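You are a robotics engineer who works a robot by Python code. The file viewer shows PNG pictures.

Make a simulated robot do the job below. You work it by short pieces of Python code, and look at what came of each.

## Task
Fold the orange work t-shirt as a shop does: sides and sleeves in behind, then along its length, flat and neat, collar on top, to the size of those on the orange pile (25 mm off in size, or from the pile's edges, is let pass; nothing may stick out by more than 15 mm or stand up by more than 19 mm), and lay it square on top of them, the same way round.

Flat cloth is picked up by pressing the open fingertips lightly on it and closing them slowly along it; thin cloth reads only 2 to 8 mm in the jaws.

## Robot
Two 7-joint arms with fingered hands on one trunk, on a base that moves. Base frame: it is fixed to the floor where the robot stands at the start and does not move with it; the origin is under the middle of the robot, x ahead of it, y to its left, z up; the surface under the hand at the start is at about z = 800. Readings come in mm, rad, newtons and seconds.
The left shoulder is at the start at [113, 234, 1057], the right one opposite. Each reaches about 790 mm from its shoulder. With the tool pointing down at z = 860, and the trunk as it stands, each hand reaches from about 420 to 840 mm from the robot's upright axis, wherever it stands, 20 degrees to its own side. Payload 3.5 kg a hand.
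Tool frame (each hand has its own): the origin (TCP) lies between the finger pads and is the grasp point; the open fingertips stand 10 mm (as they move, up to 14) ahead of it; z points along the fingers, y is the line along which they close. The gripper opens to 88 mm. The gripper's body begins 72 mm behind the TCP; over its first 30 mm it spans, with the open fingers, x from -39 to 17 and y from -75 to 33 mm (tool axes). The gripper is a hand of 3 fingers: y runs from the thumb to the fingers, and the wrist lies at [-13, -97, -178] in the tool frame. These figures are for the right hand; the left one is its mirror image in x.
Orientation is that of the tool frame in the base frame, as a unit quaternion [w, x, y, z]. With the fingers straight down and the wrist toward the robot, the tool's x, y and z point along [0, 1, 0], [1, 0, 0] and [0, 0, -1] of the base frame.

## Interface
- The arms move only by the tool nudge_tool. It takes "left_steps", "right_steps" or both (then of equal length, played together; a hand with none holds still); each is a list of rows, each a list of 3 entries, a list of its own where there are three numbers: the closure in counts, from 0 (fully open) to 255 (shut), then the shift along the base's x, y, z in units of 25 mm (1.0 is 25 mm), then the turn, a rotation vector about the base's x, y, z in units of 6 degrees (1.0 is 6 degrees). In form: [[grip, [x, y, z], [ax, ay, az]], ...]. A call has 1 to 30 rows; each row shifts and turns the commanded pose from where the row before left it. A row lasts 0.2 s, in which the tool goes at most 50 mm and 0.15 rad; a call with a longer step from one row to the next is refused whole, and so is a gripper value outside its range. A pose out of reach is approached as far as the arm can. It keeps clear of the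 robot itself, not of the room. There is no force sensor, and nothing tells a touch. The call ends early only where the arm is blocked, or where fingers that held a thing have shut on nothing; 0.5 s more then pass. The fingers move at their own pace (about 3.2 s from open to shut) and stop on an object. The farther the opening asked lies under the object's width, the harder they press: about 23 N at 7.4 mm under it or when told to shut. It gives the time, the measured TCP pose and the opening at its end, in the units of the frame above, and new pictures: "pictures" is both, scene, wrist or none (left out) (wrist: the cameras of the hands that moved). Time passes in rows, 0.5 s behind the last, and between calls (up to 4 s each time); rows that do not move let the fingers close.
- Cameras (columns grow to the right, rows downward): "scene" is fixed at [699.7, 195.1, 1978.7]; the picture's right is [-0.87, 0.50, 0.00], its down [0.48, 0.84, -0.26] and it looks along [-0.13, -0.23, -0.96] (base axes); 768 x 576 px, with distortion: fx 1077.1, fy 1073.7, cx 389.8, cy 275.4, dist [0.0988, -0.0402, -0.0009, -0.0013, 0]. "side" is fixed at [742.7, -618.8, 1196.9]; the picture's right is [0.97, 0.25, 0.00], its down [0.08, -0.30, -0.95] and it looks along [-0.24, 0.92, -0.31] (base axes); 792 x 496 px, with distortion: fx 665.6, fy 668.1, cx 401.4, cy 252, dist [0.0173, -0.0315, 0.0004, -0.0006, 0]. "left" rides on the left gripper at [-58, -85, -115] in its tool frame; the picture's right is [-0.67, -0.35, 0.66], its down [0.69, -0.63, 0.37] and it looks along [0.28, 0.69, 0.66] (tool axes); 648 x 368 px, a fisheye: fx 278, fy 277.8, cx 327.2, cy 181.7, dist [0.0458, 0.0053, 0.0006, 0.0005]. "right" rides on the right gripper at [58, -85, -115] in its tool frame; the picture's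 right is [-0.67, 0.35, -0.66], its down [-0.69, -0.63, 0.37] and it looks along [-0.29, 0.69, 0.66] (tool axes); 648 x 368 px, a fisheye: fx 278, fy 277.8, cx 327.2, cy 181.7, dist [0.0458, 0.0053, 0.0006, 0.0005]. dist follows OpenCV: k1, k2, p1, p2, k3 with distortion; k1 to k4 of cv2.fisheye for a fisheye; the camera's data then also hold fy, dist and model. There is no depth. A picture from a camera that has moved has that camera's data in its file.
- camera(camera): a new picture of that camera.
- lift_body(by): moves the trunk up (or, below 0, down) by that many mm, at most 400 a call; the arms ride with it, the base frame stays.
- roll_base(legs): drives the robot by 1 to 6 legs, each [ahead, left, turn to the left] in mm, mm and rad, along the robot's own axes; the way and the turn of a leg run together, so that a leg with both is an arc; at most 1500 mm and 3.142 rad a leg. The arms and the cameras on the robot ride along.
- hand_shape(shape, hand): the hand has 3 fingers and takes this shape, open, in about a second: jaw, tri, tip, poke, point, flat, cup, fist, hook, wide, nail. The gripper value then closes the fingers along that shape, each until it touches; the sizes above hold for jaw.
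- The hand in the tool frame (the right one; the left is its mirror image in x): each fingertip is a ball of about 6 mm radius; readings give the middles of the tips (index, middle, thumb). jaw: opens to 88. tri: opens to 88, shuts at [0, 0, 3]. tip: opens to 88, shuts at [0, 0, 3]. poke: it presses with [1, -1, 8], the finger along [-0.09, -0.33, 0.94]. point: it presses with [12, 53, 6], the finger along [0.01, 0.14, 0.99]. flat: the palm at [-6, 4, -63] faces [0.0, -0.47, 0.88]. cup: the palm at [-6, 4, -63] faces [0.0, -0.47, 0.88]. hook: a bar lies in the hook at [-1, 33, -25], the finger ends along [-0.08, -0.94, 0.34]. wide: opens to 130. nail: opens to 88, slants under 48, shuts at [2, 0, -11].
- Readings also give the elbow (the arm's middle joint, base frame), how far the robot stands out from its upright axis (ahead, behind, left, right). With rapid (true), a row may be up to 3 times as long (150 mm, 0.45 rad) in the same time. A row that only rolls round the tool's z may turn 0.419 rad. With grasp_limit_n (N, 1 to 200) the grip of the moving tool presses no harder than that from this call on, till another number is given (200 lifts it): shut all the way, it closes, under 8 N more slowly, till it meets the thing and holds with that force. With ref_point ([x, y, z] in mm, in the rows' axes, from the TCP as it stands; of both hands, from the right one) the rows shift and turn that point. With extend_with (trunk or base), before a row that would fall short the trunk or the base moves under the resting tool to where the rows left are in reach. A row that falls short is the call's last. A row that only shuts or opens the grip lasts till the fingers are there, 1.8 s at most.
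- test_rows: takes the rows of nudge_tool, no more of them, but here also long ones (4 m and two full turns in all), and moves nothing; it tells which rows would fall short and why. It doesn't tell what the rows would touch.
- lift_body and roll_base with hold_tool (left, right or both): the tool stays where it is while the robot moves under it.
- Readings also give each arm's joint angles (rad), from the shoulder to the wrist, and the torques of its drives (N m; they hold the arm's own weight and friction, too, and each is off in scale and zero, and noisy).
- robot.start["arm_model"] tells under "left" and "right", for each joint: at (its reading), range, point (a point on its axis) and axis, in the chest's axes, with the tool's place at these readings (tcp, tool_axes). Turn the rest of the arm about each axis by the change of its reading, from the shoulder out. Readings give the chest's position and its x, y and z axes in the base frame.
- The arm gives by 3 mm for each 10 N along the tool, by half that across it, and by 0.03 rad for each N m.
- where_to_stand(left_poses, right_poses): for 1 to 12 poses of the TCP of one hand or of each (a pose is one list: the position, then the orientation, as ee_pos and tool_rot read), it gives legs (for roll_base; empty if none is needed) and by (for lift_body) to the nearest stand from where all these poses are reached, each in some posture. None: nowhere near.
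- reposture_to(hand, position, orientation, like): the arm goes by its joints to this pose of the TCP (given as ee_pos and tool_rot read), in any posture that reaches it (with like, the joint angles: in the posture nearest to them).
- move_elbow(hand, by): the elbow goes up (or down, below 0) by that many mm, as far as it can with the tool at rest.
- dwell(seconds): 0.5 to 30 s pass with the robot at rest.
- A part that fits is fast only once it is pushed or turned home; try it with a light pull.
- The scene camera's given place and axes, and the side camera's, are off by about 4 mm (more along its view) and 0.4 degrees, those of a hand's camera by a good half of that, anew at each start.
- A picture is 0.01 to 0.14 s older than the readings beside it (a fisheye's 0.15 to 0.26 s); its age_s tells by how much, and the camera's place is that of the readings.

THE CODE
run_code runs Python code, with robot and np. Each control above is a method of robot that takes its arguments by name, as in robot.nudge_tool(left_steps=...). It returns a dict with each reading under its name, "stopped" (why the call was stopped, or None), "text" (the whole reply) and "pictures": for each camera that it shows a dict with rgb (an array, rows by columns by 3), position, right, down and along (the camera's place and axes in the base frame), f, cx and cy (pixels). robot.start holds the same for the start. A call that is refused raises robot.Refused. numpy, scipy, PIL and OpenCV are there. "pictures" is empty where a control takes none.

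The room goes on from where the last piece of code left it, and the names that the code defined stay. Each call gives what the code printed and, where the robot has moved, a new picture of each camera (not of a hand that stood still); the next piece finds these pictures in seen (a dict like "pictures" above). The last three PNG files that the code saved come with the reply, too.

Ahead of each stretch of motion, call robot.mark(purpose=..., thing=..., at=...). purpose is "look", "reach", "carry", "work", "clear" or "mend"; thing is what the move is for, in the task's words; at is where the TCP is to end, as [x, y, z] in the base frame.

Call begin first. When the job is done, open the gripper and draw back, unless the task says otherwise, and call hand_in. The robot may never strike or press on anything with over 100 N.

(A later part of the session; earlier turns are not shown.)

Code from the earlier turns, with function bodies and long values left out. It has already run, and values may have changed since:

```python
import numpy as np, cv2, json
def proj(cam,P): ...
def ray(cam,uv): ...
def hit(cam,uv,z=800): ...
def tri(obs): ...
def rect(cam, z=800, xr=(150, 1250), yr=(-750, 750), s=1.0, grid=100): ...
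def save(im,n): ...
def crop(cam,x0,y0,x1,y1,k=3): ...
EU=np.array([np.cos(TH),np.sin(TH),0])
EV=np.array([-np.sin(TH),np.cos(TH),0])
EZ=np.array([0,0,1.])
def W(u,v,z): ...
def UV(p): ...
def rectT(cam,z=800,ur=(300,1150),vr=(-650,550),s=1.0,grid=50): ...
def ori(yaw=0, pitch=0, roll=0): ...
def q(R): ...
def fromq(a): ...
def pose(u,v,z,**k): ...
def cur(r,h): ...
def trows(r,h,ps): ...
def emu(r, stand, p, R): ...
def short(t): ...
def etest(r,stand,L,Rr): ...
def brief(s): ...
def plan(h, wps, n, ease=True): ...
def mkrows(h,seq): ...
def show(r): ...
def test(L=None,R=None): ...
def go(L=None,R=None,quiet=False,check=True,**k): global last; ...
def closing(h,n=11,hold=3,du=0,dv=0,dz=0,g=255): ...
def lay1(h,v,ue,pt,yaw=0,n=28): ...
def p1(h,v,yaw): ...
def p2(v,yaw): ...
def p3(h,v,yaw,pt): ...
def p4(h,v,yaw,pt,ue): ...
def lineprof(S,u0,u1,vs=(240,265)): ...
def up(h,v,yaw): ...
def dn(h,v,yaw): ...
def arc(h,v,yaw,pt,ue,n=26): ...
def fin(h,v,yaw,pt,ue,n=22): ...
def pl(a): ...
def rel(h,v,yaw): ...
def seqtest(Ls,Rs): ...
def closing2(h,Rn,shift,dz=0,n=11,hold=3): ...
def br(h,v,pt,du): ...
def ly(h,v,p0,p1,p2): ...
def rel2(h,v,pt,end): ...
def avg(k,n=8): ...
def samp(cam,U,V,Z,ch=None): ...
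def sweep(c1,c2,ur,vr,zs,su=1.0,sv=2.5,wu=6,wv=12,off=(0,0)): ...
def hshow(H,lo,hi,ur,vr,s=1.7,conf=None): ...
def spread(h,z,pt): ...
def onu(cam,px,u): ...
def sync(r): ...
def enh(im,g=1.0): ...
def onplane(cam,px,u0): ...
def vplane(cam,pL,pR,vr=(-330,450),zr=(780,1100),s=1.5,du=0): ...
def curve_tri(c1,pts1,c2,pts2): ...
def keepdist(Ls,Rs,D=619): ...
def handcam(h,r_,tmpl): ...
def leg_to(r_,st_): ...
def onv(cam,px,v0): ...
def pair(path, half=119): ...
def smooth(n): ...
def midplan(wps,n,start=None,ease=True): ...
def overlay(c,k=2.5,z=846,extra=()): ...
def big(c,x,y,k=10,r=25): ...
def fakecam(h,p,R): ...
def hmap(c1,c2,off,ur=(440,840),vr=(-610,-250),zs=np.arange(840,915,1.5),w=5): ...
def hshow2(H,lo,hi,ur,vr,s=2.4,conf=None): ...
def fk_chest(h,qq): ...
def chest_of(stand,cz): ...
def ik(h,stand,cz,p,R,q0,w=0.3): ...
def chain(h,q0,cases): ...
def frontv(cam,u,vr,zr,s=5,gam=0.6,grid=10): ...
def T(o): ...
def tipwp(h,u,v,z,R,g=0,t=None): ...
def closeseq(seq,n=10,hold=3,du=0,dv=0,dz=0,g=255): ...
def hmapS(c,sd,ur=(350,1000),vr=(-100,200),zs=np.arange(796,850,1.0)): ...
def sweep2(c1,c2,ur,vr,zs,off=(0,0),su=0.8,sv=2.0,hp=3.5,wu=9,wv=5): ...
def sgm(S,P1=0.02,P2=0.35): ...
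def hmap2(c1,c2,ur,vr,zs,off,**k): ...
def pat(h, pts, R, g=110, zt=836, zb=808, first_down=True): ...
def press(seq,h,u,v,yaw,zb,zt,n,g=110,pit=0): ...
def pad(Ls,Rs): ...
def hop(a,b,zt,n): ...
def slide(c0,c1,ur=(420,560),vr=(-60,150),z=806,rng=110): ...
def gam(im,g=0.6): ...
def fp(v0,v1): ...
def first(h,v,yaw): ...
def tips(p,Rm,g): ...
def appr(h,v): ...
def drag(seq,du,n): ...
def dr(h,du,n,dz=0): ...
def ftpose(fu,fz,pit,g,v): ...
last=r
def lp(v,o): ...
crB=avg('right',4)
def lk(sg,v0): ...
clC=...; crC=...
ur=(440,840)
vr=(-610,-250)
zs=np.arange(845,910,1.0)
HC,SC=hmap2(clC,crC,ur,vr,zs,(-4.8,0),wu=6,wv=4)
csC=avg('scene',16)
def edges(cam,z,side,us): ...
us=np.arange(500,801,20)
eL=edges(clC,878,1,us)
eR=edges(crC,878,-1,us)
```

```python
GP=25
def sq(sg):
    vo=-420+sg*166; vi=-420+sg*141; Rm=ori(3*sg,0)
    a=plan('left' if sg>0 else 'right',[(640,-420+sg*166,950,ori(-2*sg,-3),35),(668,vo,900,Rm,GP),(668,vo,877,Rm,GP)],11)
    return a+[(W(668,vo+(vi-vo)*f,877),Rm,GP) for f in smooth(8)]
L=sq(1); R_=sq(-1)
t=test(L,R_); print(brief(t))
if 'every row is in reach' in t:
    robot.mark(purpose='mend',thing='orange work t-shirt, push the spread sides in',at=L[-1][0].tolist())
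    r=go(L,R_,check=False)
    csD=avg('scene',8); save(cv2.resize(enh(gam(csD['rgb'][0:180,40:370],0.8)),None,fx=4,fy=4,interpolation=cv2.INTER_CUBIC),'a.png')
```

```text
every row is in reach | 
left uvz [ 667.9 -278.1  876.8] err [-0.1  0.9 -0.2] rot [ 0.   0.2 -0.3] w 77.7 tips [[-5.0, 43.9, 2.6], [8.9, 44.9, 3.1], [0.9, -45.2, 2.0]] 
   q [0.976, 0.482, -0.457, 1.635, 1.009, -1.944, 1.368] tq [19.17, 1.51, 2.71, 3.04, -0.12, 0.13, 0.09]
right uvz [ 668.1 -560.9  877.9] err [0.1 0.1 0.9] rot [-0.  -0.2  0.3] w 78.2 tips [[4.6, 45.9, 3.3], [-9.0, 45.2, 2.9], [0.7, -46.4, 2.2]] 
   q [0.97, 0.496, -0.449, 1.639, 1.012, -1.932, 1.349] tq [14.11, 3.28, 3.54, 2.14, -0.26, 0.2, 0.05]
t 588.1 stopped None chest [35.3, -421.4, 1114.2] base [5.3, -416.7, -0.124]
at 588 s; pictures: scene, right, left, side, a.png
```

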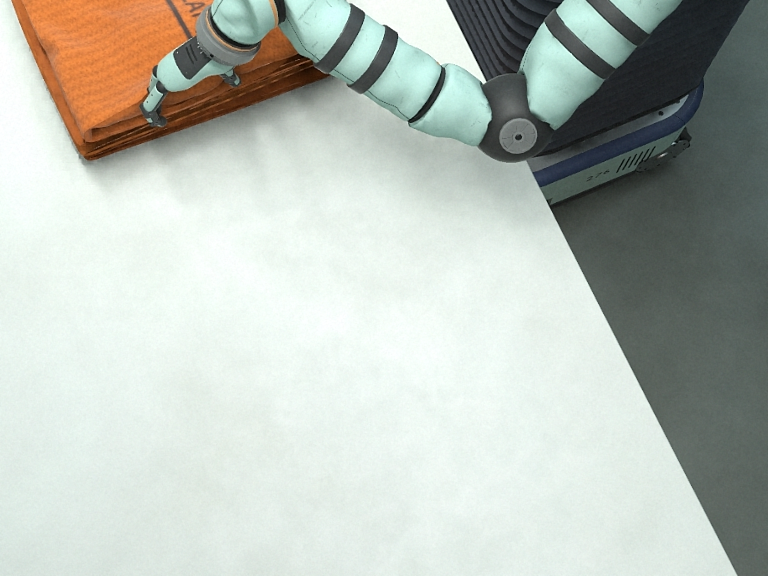

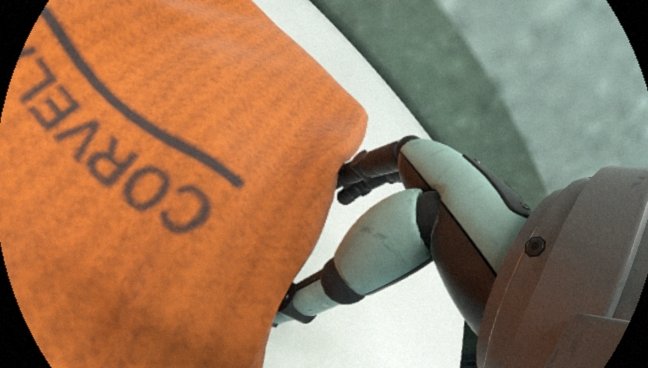

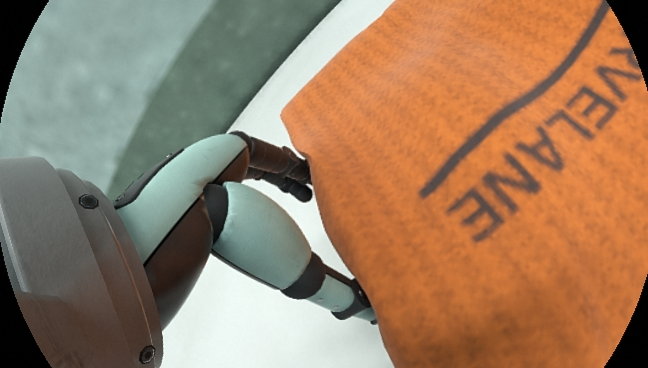

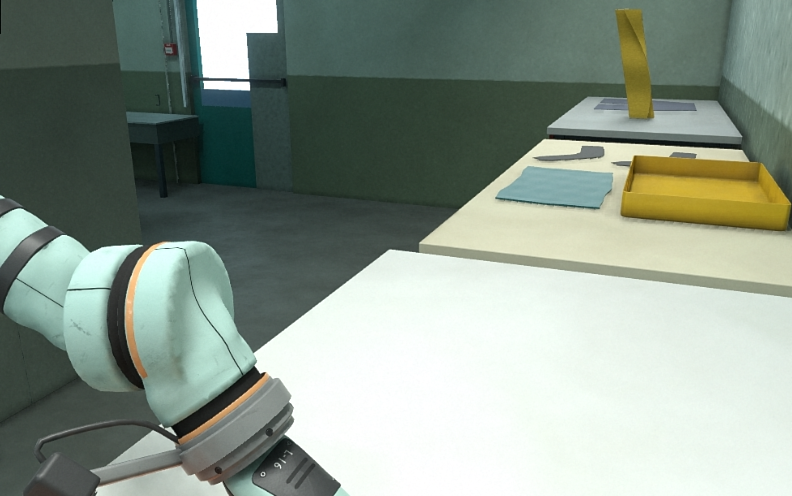

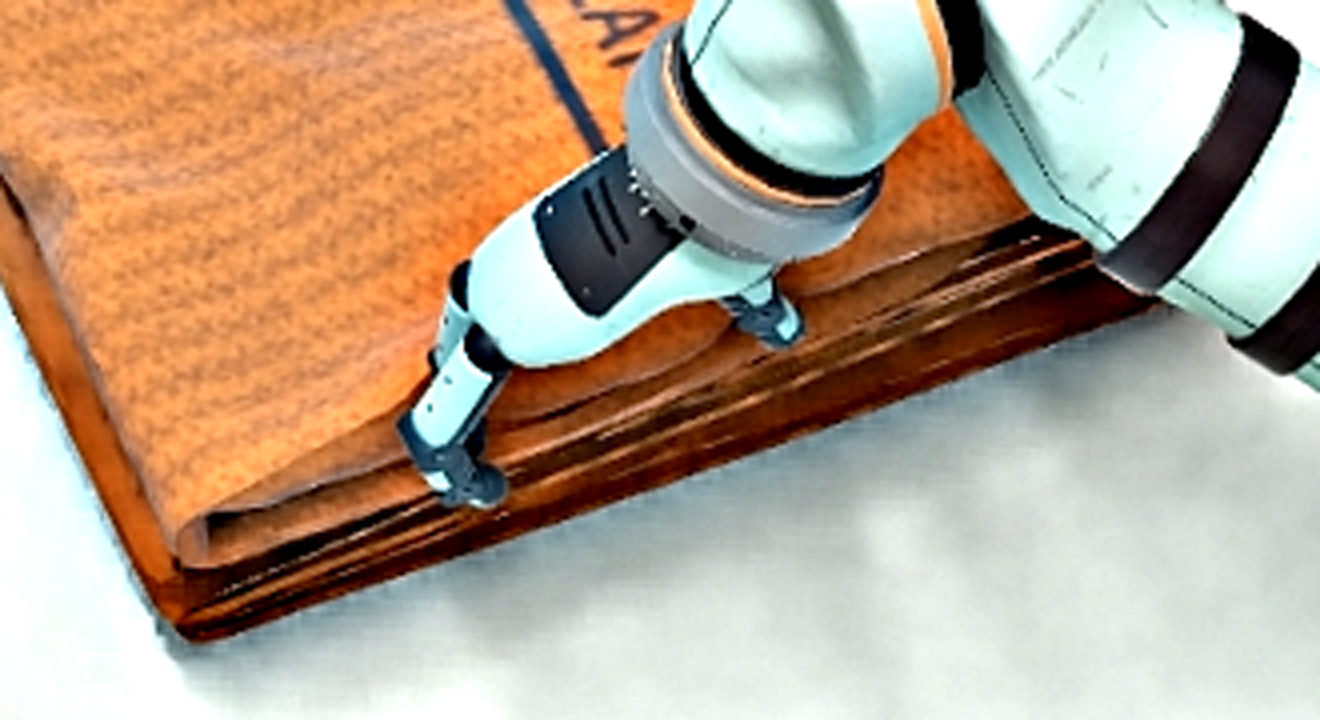

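```python
clD=avg('left',8); crD=avg('right',8)
save(np.hstack([rectT(clD,882,(560,840),(-600,-240),2,50),rectT(crD,882,(560,840),(-600,-240),2,50)]),'a.png')
best=max([(sweep2(clD,crD,(640,780),(-500,-340),np.arange(855,910,1.),off=(ou,0)).max(0).mean(),ou) for ou in (-4.5,-3.5,-2.5,-1.5,-0.5)]); print(best)
HD,SD=hmap2(clD,crD,(560,840),(-600,-240),zs,(best[1],0),wu=6,wv=4)
save(hshow2(HD,855,900,(560,840),(-600,-240),2.4,conf=SD<0.35),'b.png')
```

```text
(np.float32(0.32811826), -4.5)
at 588 s; pictures: a.png, b.png
```

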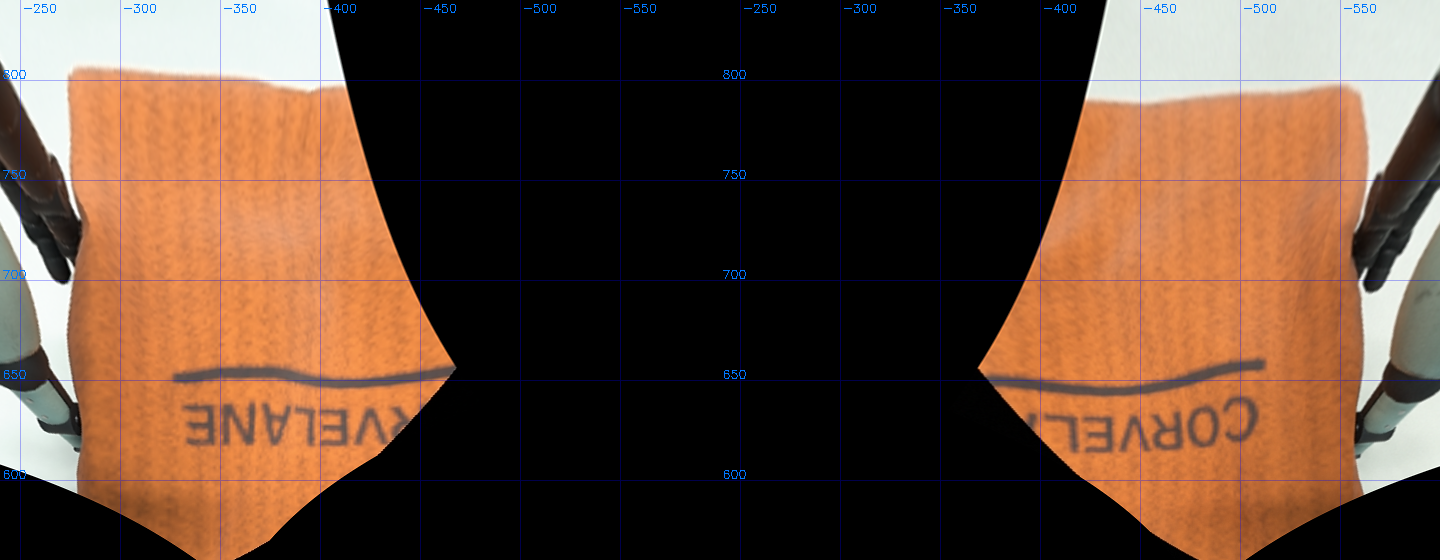

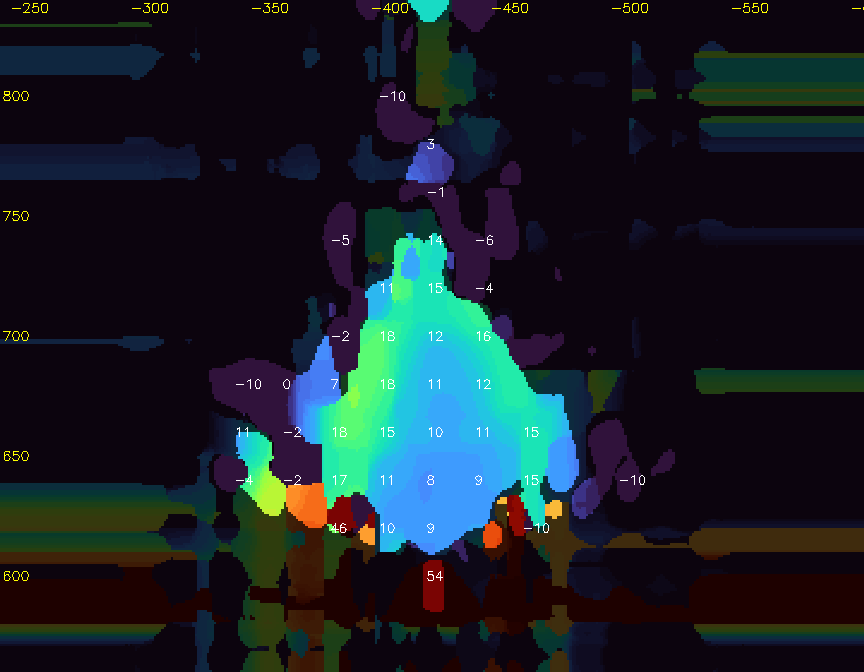

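```python
def st(sg):
    Rm=ori(3*sg,0); h='left' if sg>0 else 'right'
    return plan(h,[(668,-420+sg*141,870,Rm,GP,0.25),(668,-420+sg*148,862,Rm,GP,0.45),(668,-420+sg*168,862,Rm,GP,0.62),(655,-420+sg*185,900,ori(0,-2),GP,0.82),(640,-420+sg*188,940,ori(-3*sg,-5),GP,1)],16,ease=False)
L=st(1); R_=st(-1)
t=test(L,R_); print(brief(t))
if 'every row is in reach' in t:
    robot.mark(purpose='mend',thing='orange work t-shirt, tuck the spread sides under',at=L[-1][0].tolist())
    r=go(L,R_,check=False)
    csD=avg('scene',8); save(cv2.resize(enh(gam(csD['rgb'][0:180,40:370],0.8)),None,fx=4,fy=4,interpolation=cv2.INTER_CUBIC),'a.png')
    clD=avg('left',8); crD=avg('right',8)
    save(np.hstack([rectT(clD,878,(500,840),(-600,-240),2,50),rectT(crD,878,(500,840),(-600,-240),2,50)]),'b.png')
    eL2=edges(clD,878,1,us); eR2=edges(crD,878,-1,us)
    for a in zip(us,eL,eL2,eR,eR2,eL-eR,eL2-eR2): print(*a)
```

```text
every row is in reach | 
left uvz [ 640.  -231.   940.5] err [-0.   1.   0.5] rot [-0.1 -0.1 -0.2] w 77.5 tips [[-5.0, 43.9, 2.6], [8.9, 44.9, 3.1], [-0.3, -46.5, 2.1]] 
   q [1.016, 0.634, -0.335, 1.751, 1.412, -2.192, 1.382] tq [18.65, 2.88, 2.96, 2.7, -0.21, 0.11, 0.11]
right uvz [ 639.2 -607.8  940.8] err [-0.8  0.2  0.8] rot [-0.  -0.5 -0.1] w 79.4 tips [[4.9, 45.2, 4.1], [-9.0, 45.2, 2.9], [-1.2, -46.8, 1.8]] 
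   q [1.007, 0.649, -0.33, 1.758, 1.408, -2.178, 1.365] tq [14.16, 4.75, 4.27, 1.46, -0.16, 0.05, 0.01]
t 591.9 stopped None chest [35.1, -421.3, 1114.3] base [5.3, -416.7, -0.124]
500 -283.0 -280.5 -565.5 -561.5 282.5 281.0
520 -280.5 -276.5 -567.5 -568.5 287.0 292.0
540 -281.0 -278.0 -566.5 -567.5 285.5 289.5
560 -278.5 -277.5 -566.5 -567.5 288.0 290.0
580 -276.0 -275.5 -568.0 -569.0 292.0 293.5
600 -273.0 -274.5 -569.5 -570.0 296.5 295.5
620 -271.0 -275.0 -570.5 -570.0 299.5 295.0
640 -269.5 -272.0 -571.0 -571.0 301.5 299.0
660 -267.5 -269.5 -571.5 -571.0 304.0 301.5
680 -268.0 -269.5 -571.0 -569.5 303.0 300.0
700 -269.0 -271.0 -569.0 -567.0 300.0 296.0
720 -270.0 -273.5 -567.5 -566.0 297.5 292.5
740 -271.5 -274.5 -567.0 -566.0 295.5 291.5
760 -274.5 -275.5 -565.5 -565.0 291.0 289.5
780 -275.5 -276.5 -563.0 -563.5 287.5 287.0
800 -276.5 -277.5 -554.5 -556.5 278.0 279.0
at 592 s; pictures: scene, right, left, side, a.png, b.png
```

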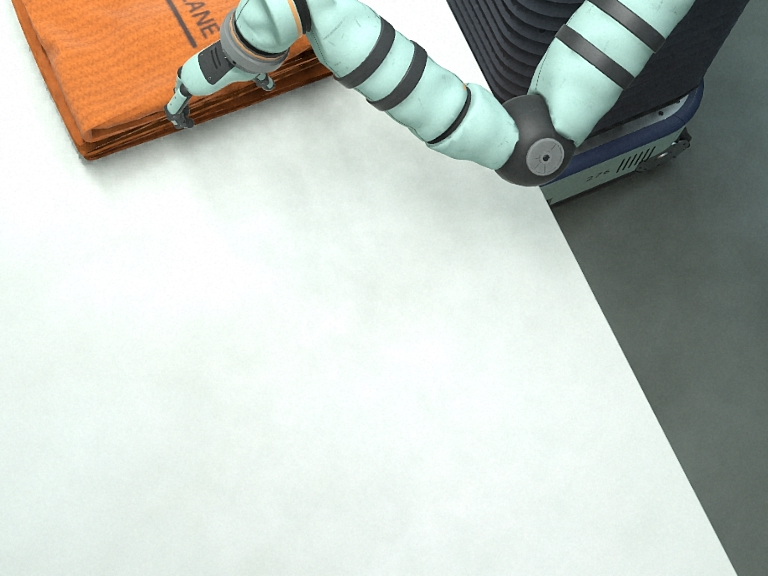

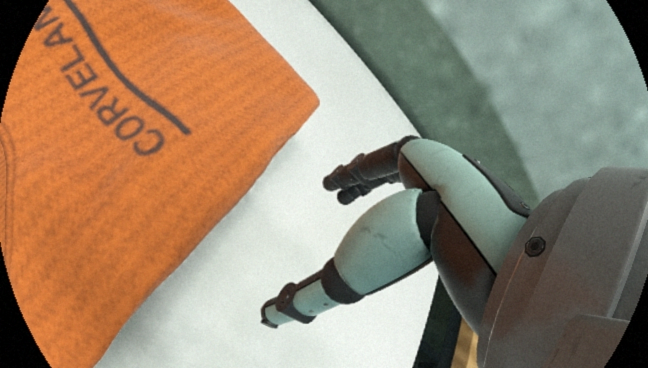

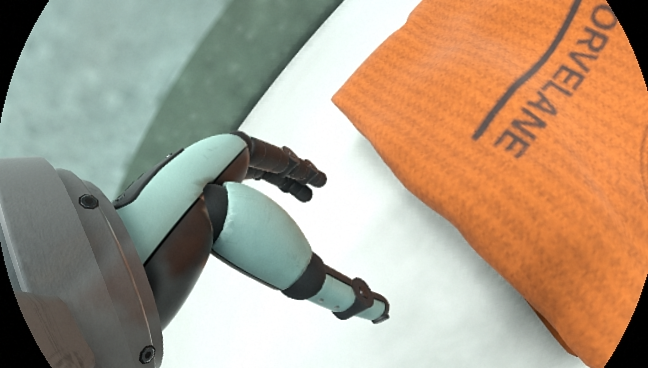

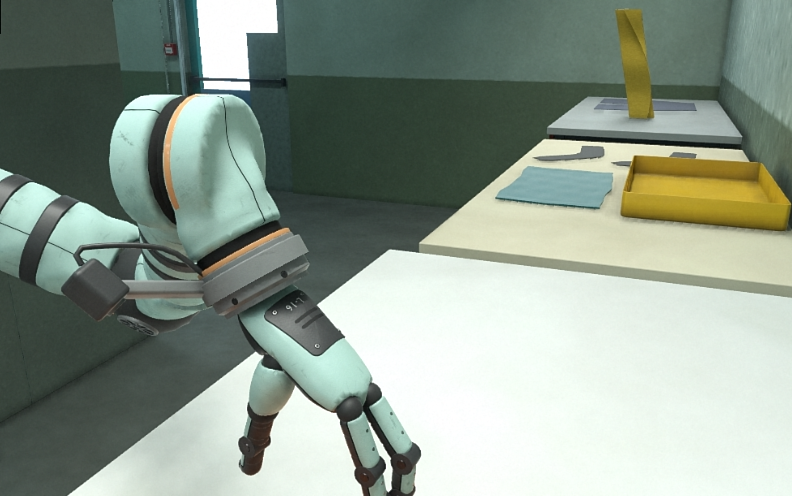

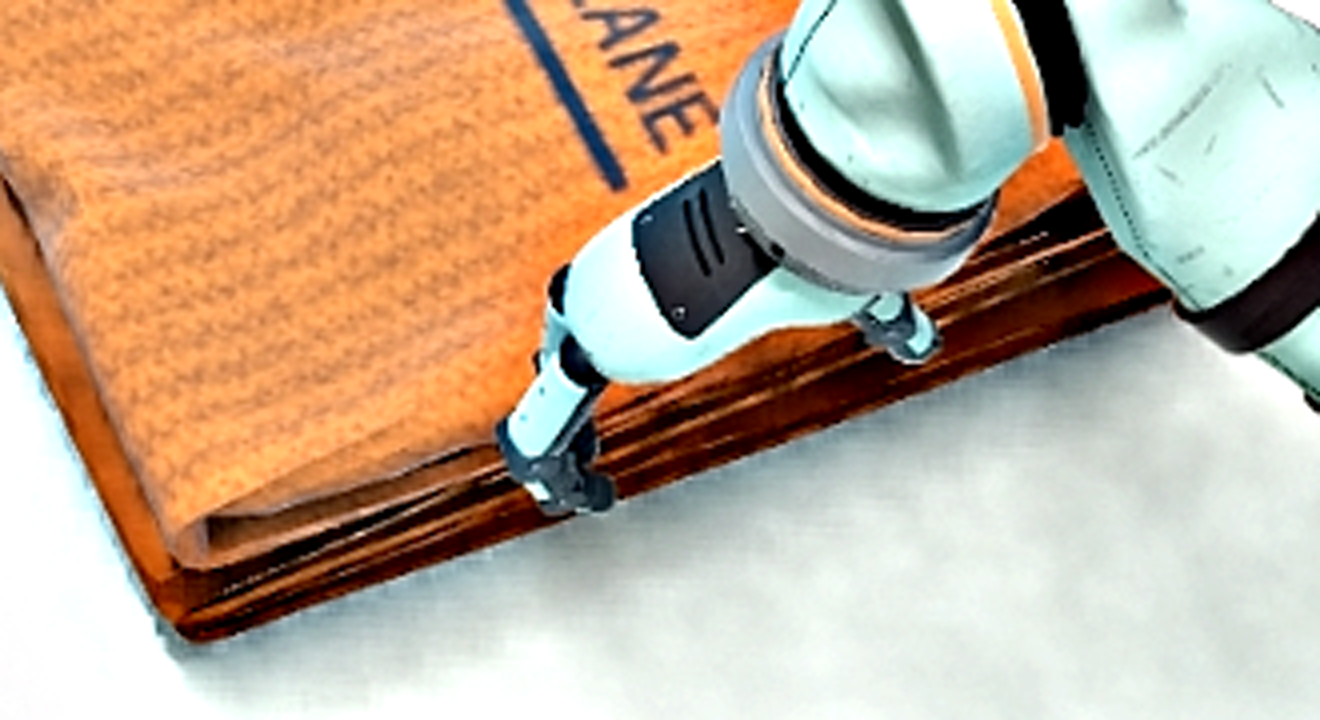

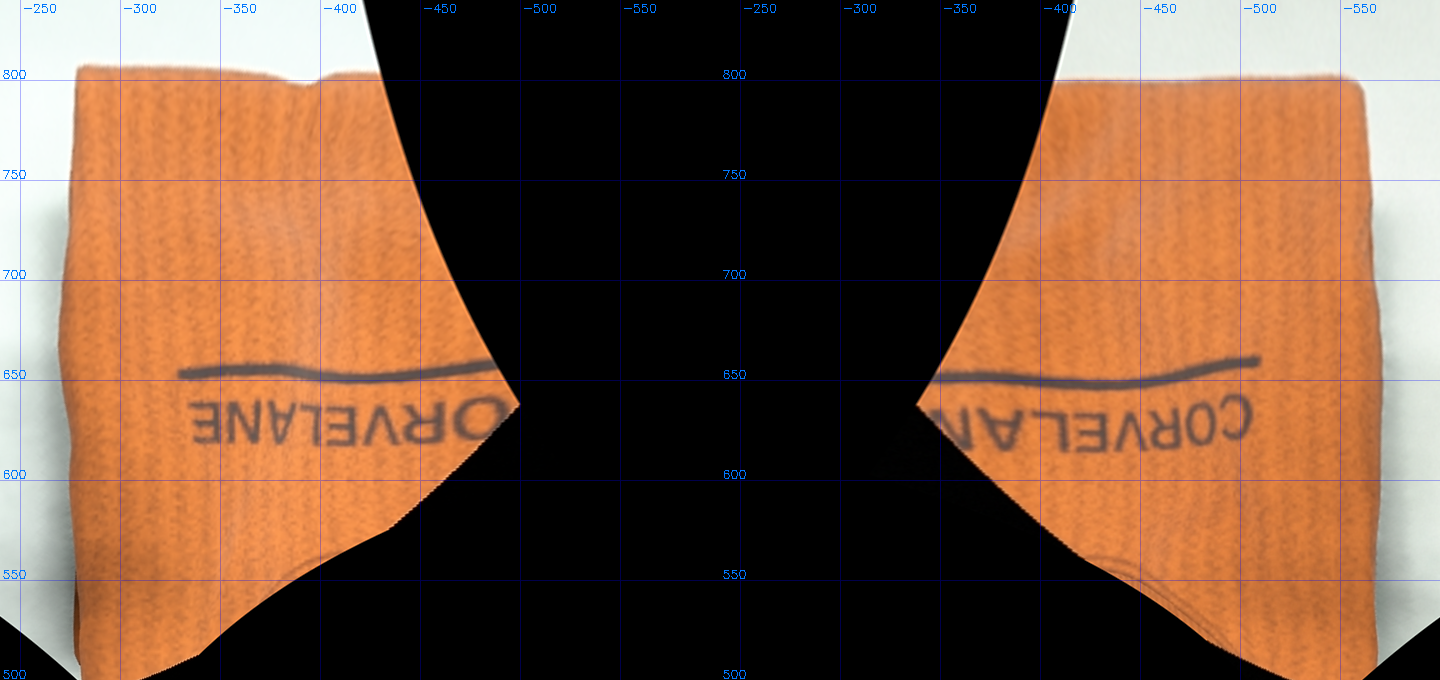

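```python
save(np.hstack([rectT(crC,800,(300,1150),(-1200,-450),0.9,50),rectT(crB,800,(300,1150),(-1200,-450),0.9,50)]),'a.png')
save(np.vstack([cv2.resize(gam(c_['rgb'][200:368,300:560]),None,fx=3,fy=3,interpolation=cv2.INTER_CUBIC) for c_ in (crB,crD,crC)]),'b.png')
for yw in (50,65,80):
    x=chain('left',last['left_joint angles'],[((52.5,-413.5,-0.6),1114,(640,-225,920,-yw/2,30)),((52.5,-413.5,-0.6),1114,(655,-255,885,-yw,62)),((52.5,-413.5,-0.6),1114,(665,-320,880,-yw,62))])
```

```text
l (52.5, -413.5, -0.6) 1114 (640, -225, 920, -25.0, 30) [ 0.55  0.66 -0.15  1.99  0.94 -1.13  0.49] 0.0 [268. -13. 894.]
l (52.5, -413.5, -0.6) 1114 (655, -255, 885, -50, 62) [ 0.53  0.09  0.37  1.49  1.93 -1.26 -1.  ] 0.0 [ 258. -154.  835.]
l (52.5, -413.5, -0.6) 1114 (665, -320, 880, -50, 62) [ 0.57 -0.03  0.32  1.47  1.8  -1.17 -1.06] 0.0 [ 263. -193.  837.]
l (52.5, -413.5, -0.6) 1114 (640, -225, 920, -32.5, 30) [ 0.55  0.55 -0.02  1.92  1.16 -1.21  0.2 ] 0.0 [270. -37. 878.]
l (52.5, -413.5, -0.6) 1114 (655, -255, 885, -65, 62) [ 0.69  0.17  0.43  1.22  2.16 -1.64 -0.94] 0.0 [ 304. -138.  863.]
l (52.5, -413.5, -0.6) 1114 (665, -320, 880, -65, 62) [ 0.72  0.06  0.39  1.22  2.03 -1.53 -1.01] 0.0 [ 308. -176.  863.]
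l (52.5, -413.5, -0.6) 1114 (640, -225, 920, -40.0, 30) [ 0.58  0.43  0.11  1.85  1.36 -1.37 -0.02] 0.0 [279. -66. 868.]
l (52.5, -413.5, -0.6) 1114 (655, -255, 885, -80, 62) [ 0.9   0.26  0.49  0.84  2.35 -2.05 -0.86] 0.0 [ 356. -129.  910.]
l (52.5, -413.5, -0.6) 1114 (665, -320, 880, -80, 62) [ 0.93  0.14  0.47  0.83  2.21 -1.92 -0.96] 0.0 [ 361. -165.  909.]
at 592 s; pictures: a.png, b.png
```

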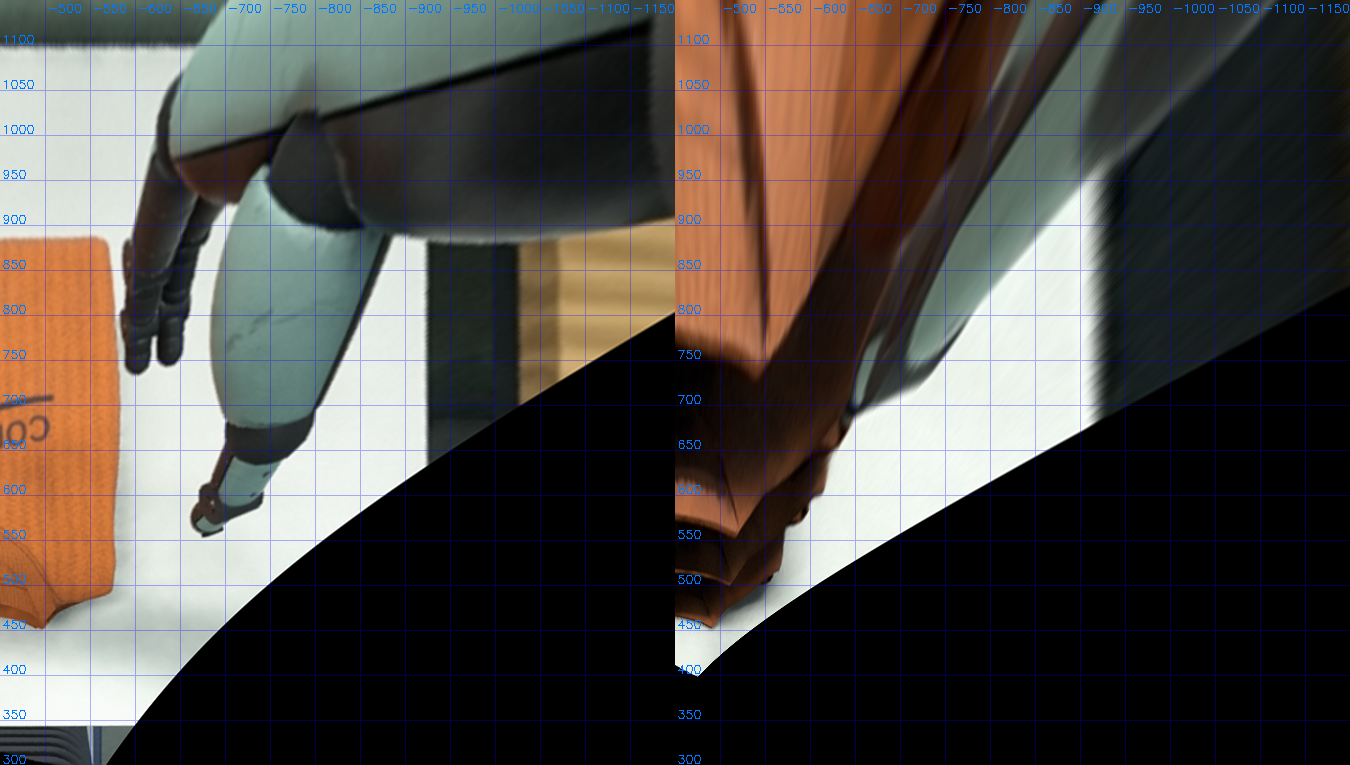

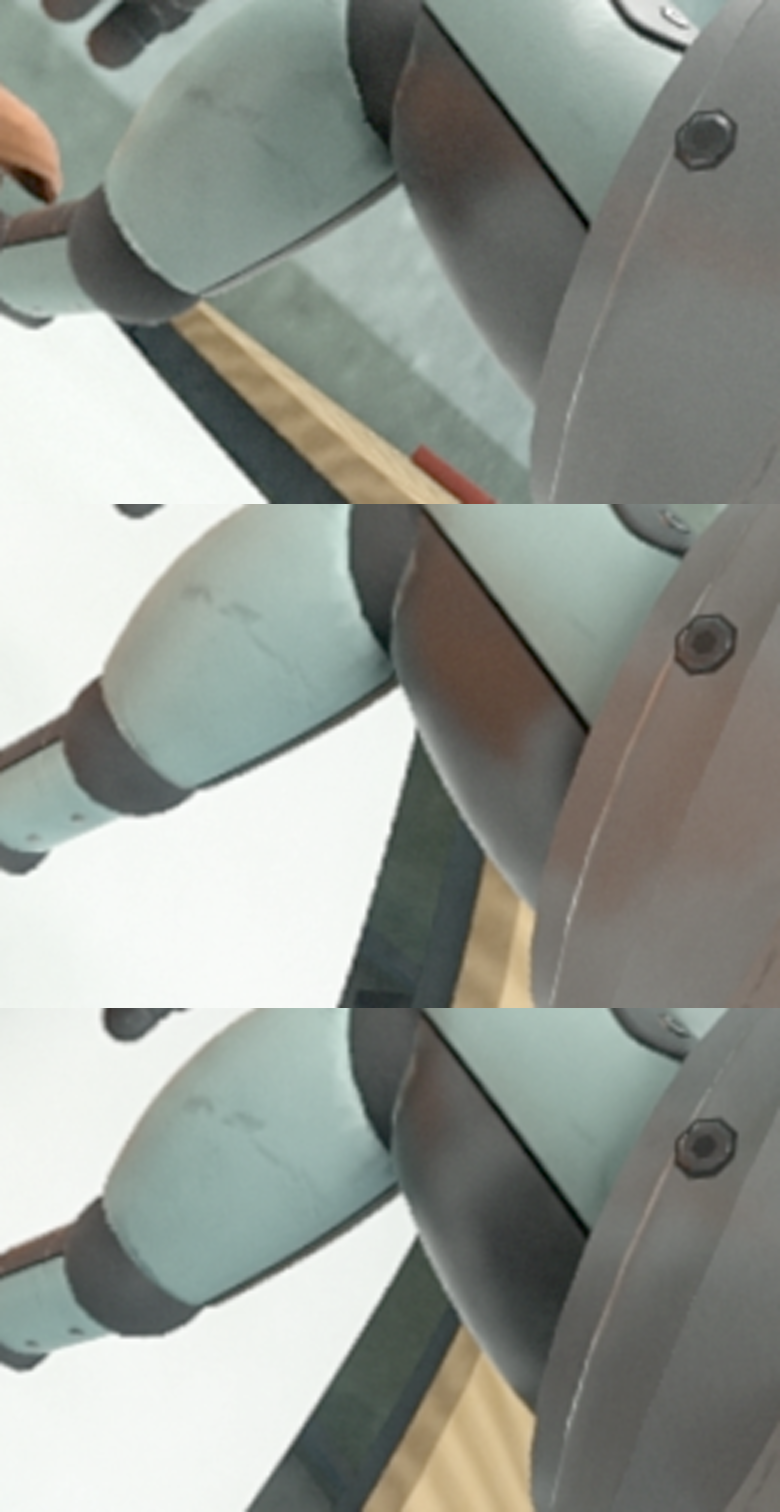

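```python
YS=76; PS=60; GS=150
def sd(sg):
    h='left' if sg>0 else 'right'
    return plan(h,[(655,-420+sg*196,925,ori(-sg*YS*0.5,PS*0.45),90,0.45),(668,-420+sg*188,897,ori(-sg*YS*0.93,PS*0.93),140,0.85),(672,-420+sg*166,884,ori(-sg*YS,PS),GS,1)],19)
L=sd(1); R_=sd(-1)
t=test(L,R_); print(t[:600])
for h,S_ in (('left',L),('right',R_)):
    x=np.array(last[h+'_joint angles'])
    for a in S_:
        x,e,el=ik(h,(52.5,-413.5,-0.6),1114,a[0],a[1],x)
    print(h,x.round(2),e,el.round(0))
print(last['left_elbow'],UV(np.array(last['left_elbow'])))
```

```text
every row is in reach | 
left [ 0.87  0.37  0.21  0.84  2.45 -1.77 -1.02] 7.033788561083209e-05 [ 353. -102.  915.]
right [ 0.92  0.37  0.22  0.76  2.46 -1.82 -1.03] 8.357963535358883e-05 [ 356. -729.  924.]
[366.0, -96.0, 973.0] [374.5148077  -53.95052191 973.        ]
at 592 s; pictures: scene, side
```

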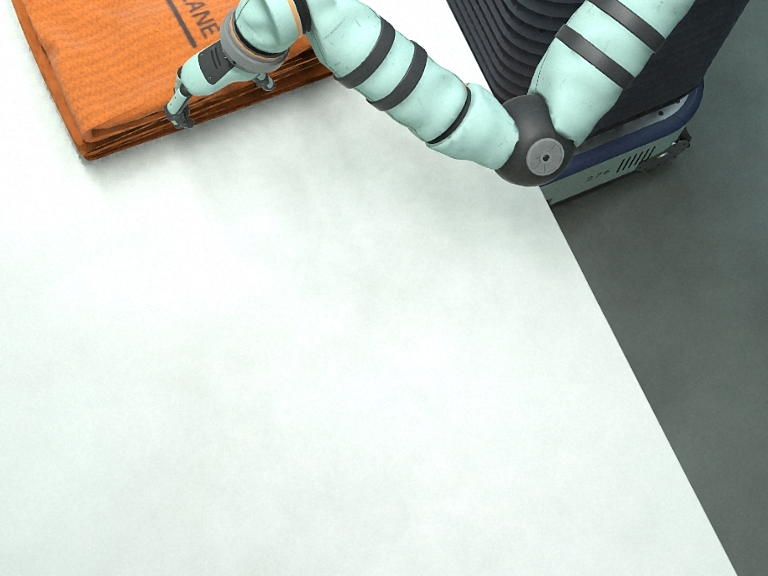

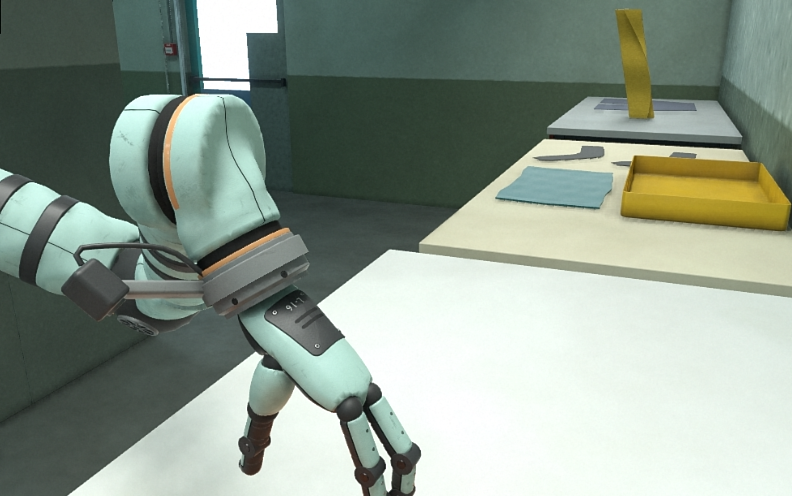

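```python
robot.mark(purpose='mend',thing='orange work t-shirt, side edges of the top half',at=L[-1][0].tolist())
r=go(L,R_)
print(UV(np.array(r['left_elbow'])),UV(np.array(r['right_elbow'])))
def sidev(cam,v,ur,zr,s=4,gm=0.6,flip=False):
    us_=np.arange(ur[0],ur[1],1/s); zs_=np.arange(zr[1],zr[0],-1/s); U,Z=np.meshgrid(us_,zs_)
    P=U[...,None]*EU+v*EV+Z[...,None]*EZ; uv=proj(cam,P).astype(np.float32)
    src=cam['f32'] if 'f32' in cam else cam['rgb'].astype(np.float32)
    im=cv2.remap(np.ascontiguousarray(src),uv[...,0],uv[...,1],cv2.INTER_CUBIC); im=(255*(np.clip(im,0,255)/255)**gm).astype(np.uint8)
    ov=im.copy()
    for z in range(int(np.ceil(zr[0]/10))*10,zr[1],10): cv2.line(ov,(0,int((zr[1]-z)*s)),(im.shape[1],int((zr[1]-z)*s)),(0,0,255),1)
    for u in range(int(np.ceil(ur[0]/20))*20,ur[1],20): cv2.line(ov,(int((u-ur[0])*s),0),(int((u-ur[0])*s),im.shape[0]),(0,0,255),1)
    im=cv2.addWeighted(ov,0.2,im,0.8,0)
    for z in range(int(np.ceil(zr[0]/10))*10,zr[1],10): cv2.putText(im,str(z),(2,int((zr[1]-z)*s)-1),0,0.4,(0,90,255),1)
    for u in range(int(np.ceil(ur[0]/20))*20,ur[1],20): cv2.putText(im,str(u),(int((u-ur[0])*s)+2,12),0,0.4,(0,90,255),1)
    return im
clE=avg('left',8); crE=avg('right',8)
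save(np.vstack([sidev(clE,-275,(470,820),(820,920)),sidev(crE,-565,(470,820),(820,920))]),'a.png')
print(UV(np.array(clE['position'])),UV(np.array(crE['position'])))
```

```text
left uvz [ 672.4 -253.4  883.4] err [ 0.4  0.6 -0.6] rot [-0.1 -0.  -0.2] w 37.7 tips [[-5.7, 24.0, 3.1], [8.9, 25.1, 3.0], [0.3, -25.1, 2.0]] 
   q [0.864, 0.403, 0.127, 0.857, 2.517, -1.728, -1.047] tq [19.3, 3.78, 0.96, 4.6, 0.77, 0.16, 0.12]
right uvz [ 671.8 -586.1  884.3] err [-0.2 -0.1  0.3] rot [ 0.1 -0.2  0.1] w 37.7 tips [[4.5, 24.3, 2.5], [-9.0, 24.3, 2.6], [-0.3, -25.0, 1.6]] 
   q [0.874, 0.405, 0.159, 0.836, 2.512, -1.77, -1.031] tq [14.49, 6.07, 1.1, 3.8, 0.42, 0.18, 0.05]
t 596.1 stopped None chest [35.9, -421.4, 1113.5] base [5.3, -416.7, -0.124]
[348.78296772 -93.11520512 915.        ] [ 348.81548229 -738.25859922  917.        ]
[ 582.95473383 -129.03711988  866.5       ] [ 581.00817354 -709.99193818  867.8       ]
at 596 s; pictures: scene, right, left, side, a.png
```

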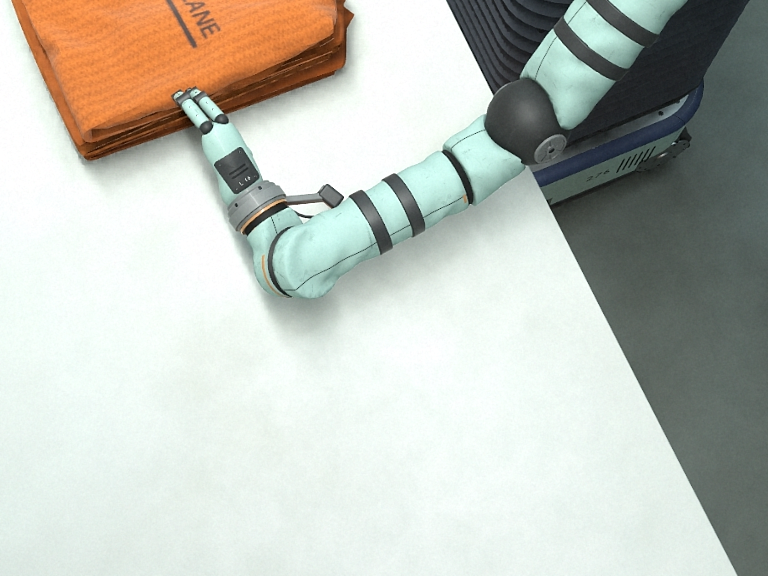

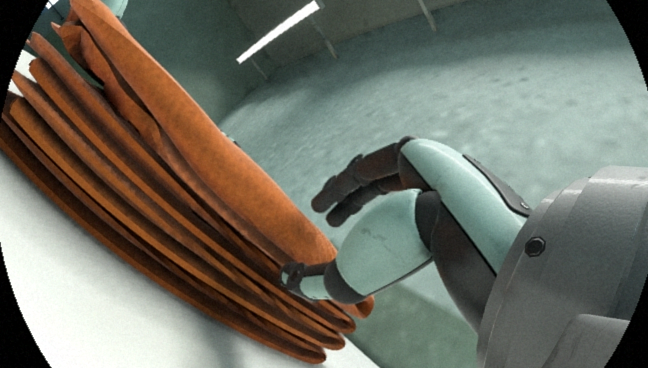

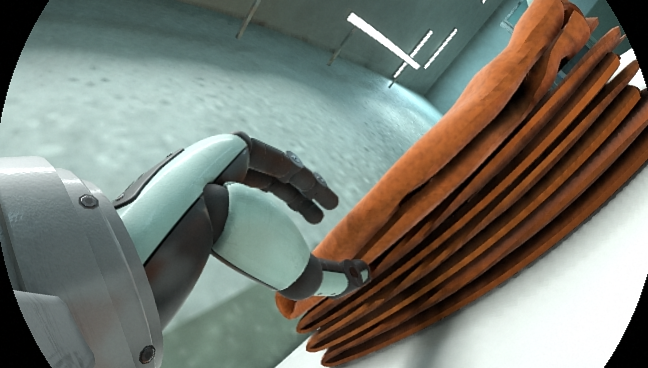

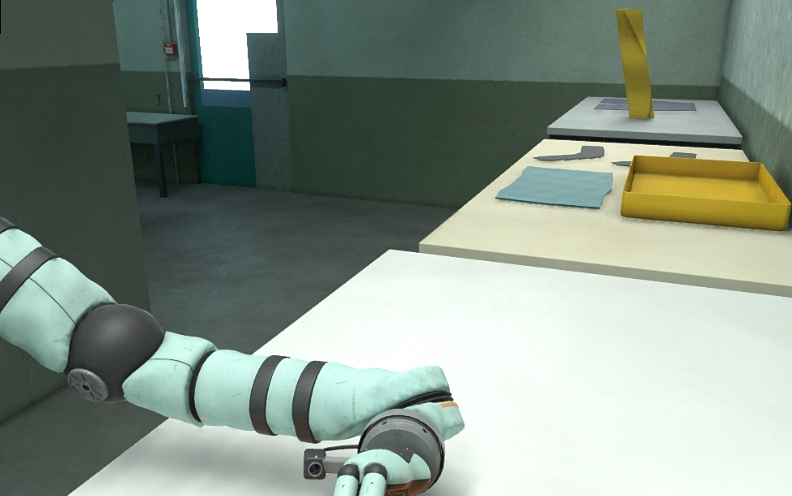

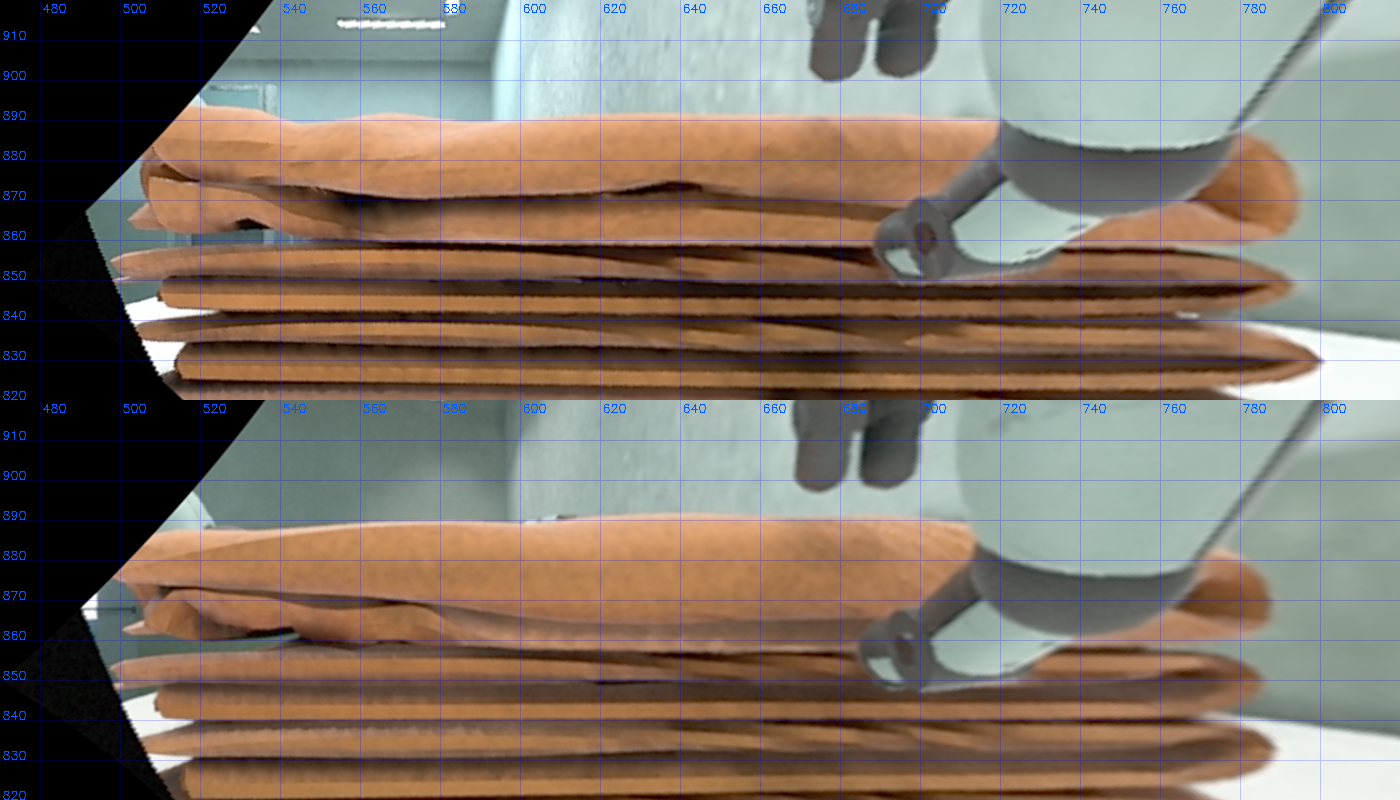

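```python
def thp(sg,u,vv,z,g,pit=PS,yaw=YS):
    # pose with the thumb tip at (u, -420+sg*vv, z)
    Rm=ori(-sg*yaw,pit); yt=-50+43*min(g,255)/255
    p=UV(W(u,-420+sg*vv,z)-Rm.apply([0,yt,2])); return (p[0],p[1],p[2],Rm,g)
def ins(sg,u):
    pts=[(158,858,0.2),(148.5,859,0.4),(146,868,0.56),(140,874,0.7),(132,876.5,0.85),(123,877,1)]
    return plan('left' if sg>0 else 'right',[(*thp(sg,u,vv,z,GS),t_) for vv,z,t_ in pts],13,ease=False)
L=ins(1,672); R_=ins(-1,672)
robot.mark(purpose='mend',thing='orange work t-shirt, side edges of the top half',at=L[-1][0].tolist())
r=go(L,R_)
for h in ('left','right'):
    p,Rm=cur(r,h); print(h,np.round(UV(p),1),[np.round(UV(p+Rm.apply(t)),1).tolist() for t in r[h+'_fingertips']])
clE=avg('left',8); crE=avg('right',8)
save(np.vstack([sidev(clE,-278,(500,820),(830,930)),sidev(crE,-562,(500,820),(830,930))]),'a.png')
csD=avg('scene',8); save(enh(rectT(csD,885,(460,840),(-480,-220),2.5,50)),'b.png')
```

```text
left uvz [ 674.6 -305.6  899.6] err [0.1 1.7 0.2] rot [-0.  -0.  -0.2] w 37.7 tips [[-5.7, 24.0, 3.1], [8.9, 25.1, 3.0], [0.3, -25.1, 2.0]] 
   q [0.859, 0.326, 0.093, 0.986, 2.398, -1.58, -1.028] tq [18.81, 2.57, 1.01, 4.61, 0.73, 0.16, 0.11]
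right uvz [ 674.3 -532.4  900. ] err [-0.3  0.3  0.6] rot [-0.  -0.1  0.1] w 37.7 tips [[4.5, 24.3, 2.5], [-9.0, 24.3, 2.6], [-0.3, -25.0, 1.6]] 
   q [0.866, 0.323, 0.124, 0.972, 2.391, -1.618, -1.014] tq [13.75, 4.83, 1.04, 4.3, 0.5, 0.18, 0.04]
t 599.2 stopped None chest [35.7, -421.3, 1113.5] base [5.3, -416.7, -0.124]
left [ 674.6 -305.6  899.6] [[672.6, -321.2, 918.8], [686.9, -318.2, 919.8], [672.4, -295.0, 876.9]]
right [ 674.3 -532.4  900. ] [[673.3, -517.4, 919.8], [686.5, -520.6, 919.8], [672.0, -543.2, 877.5]]
at 599 s; pictures: scene, right, left, side, a.png, b.png
```

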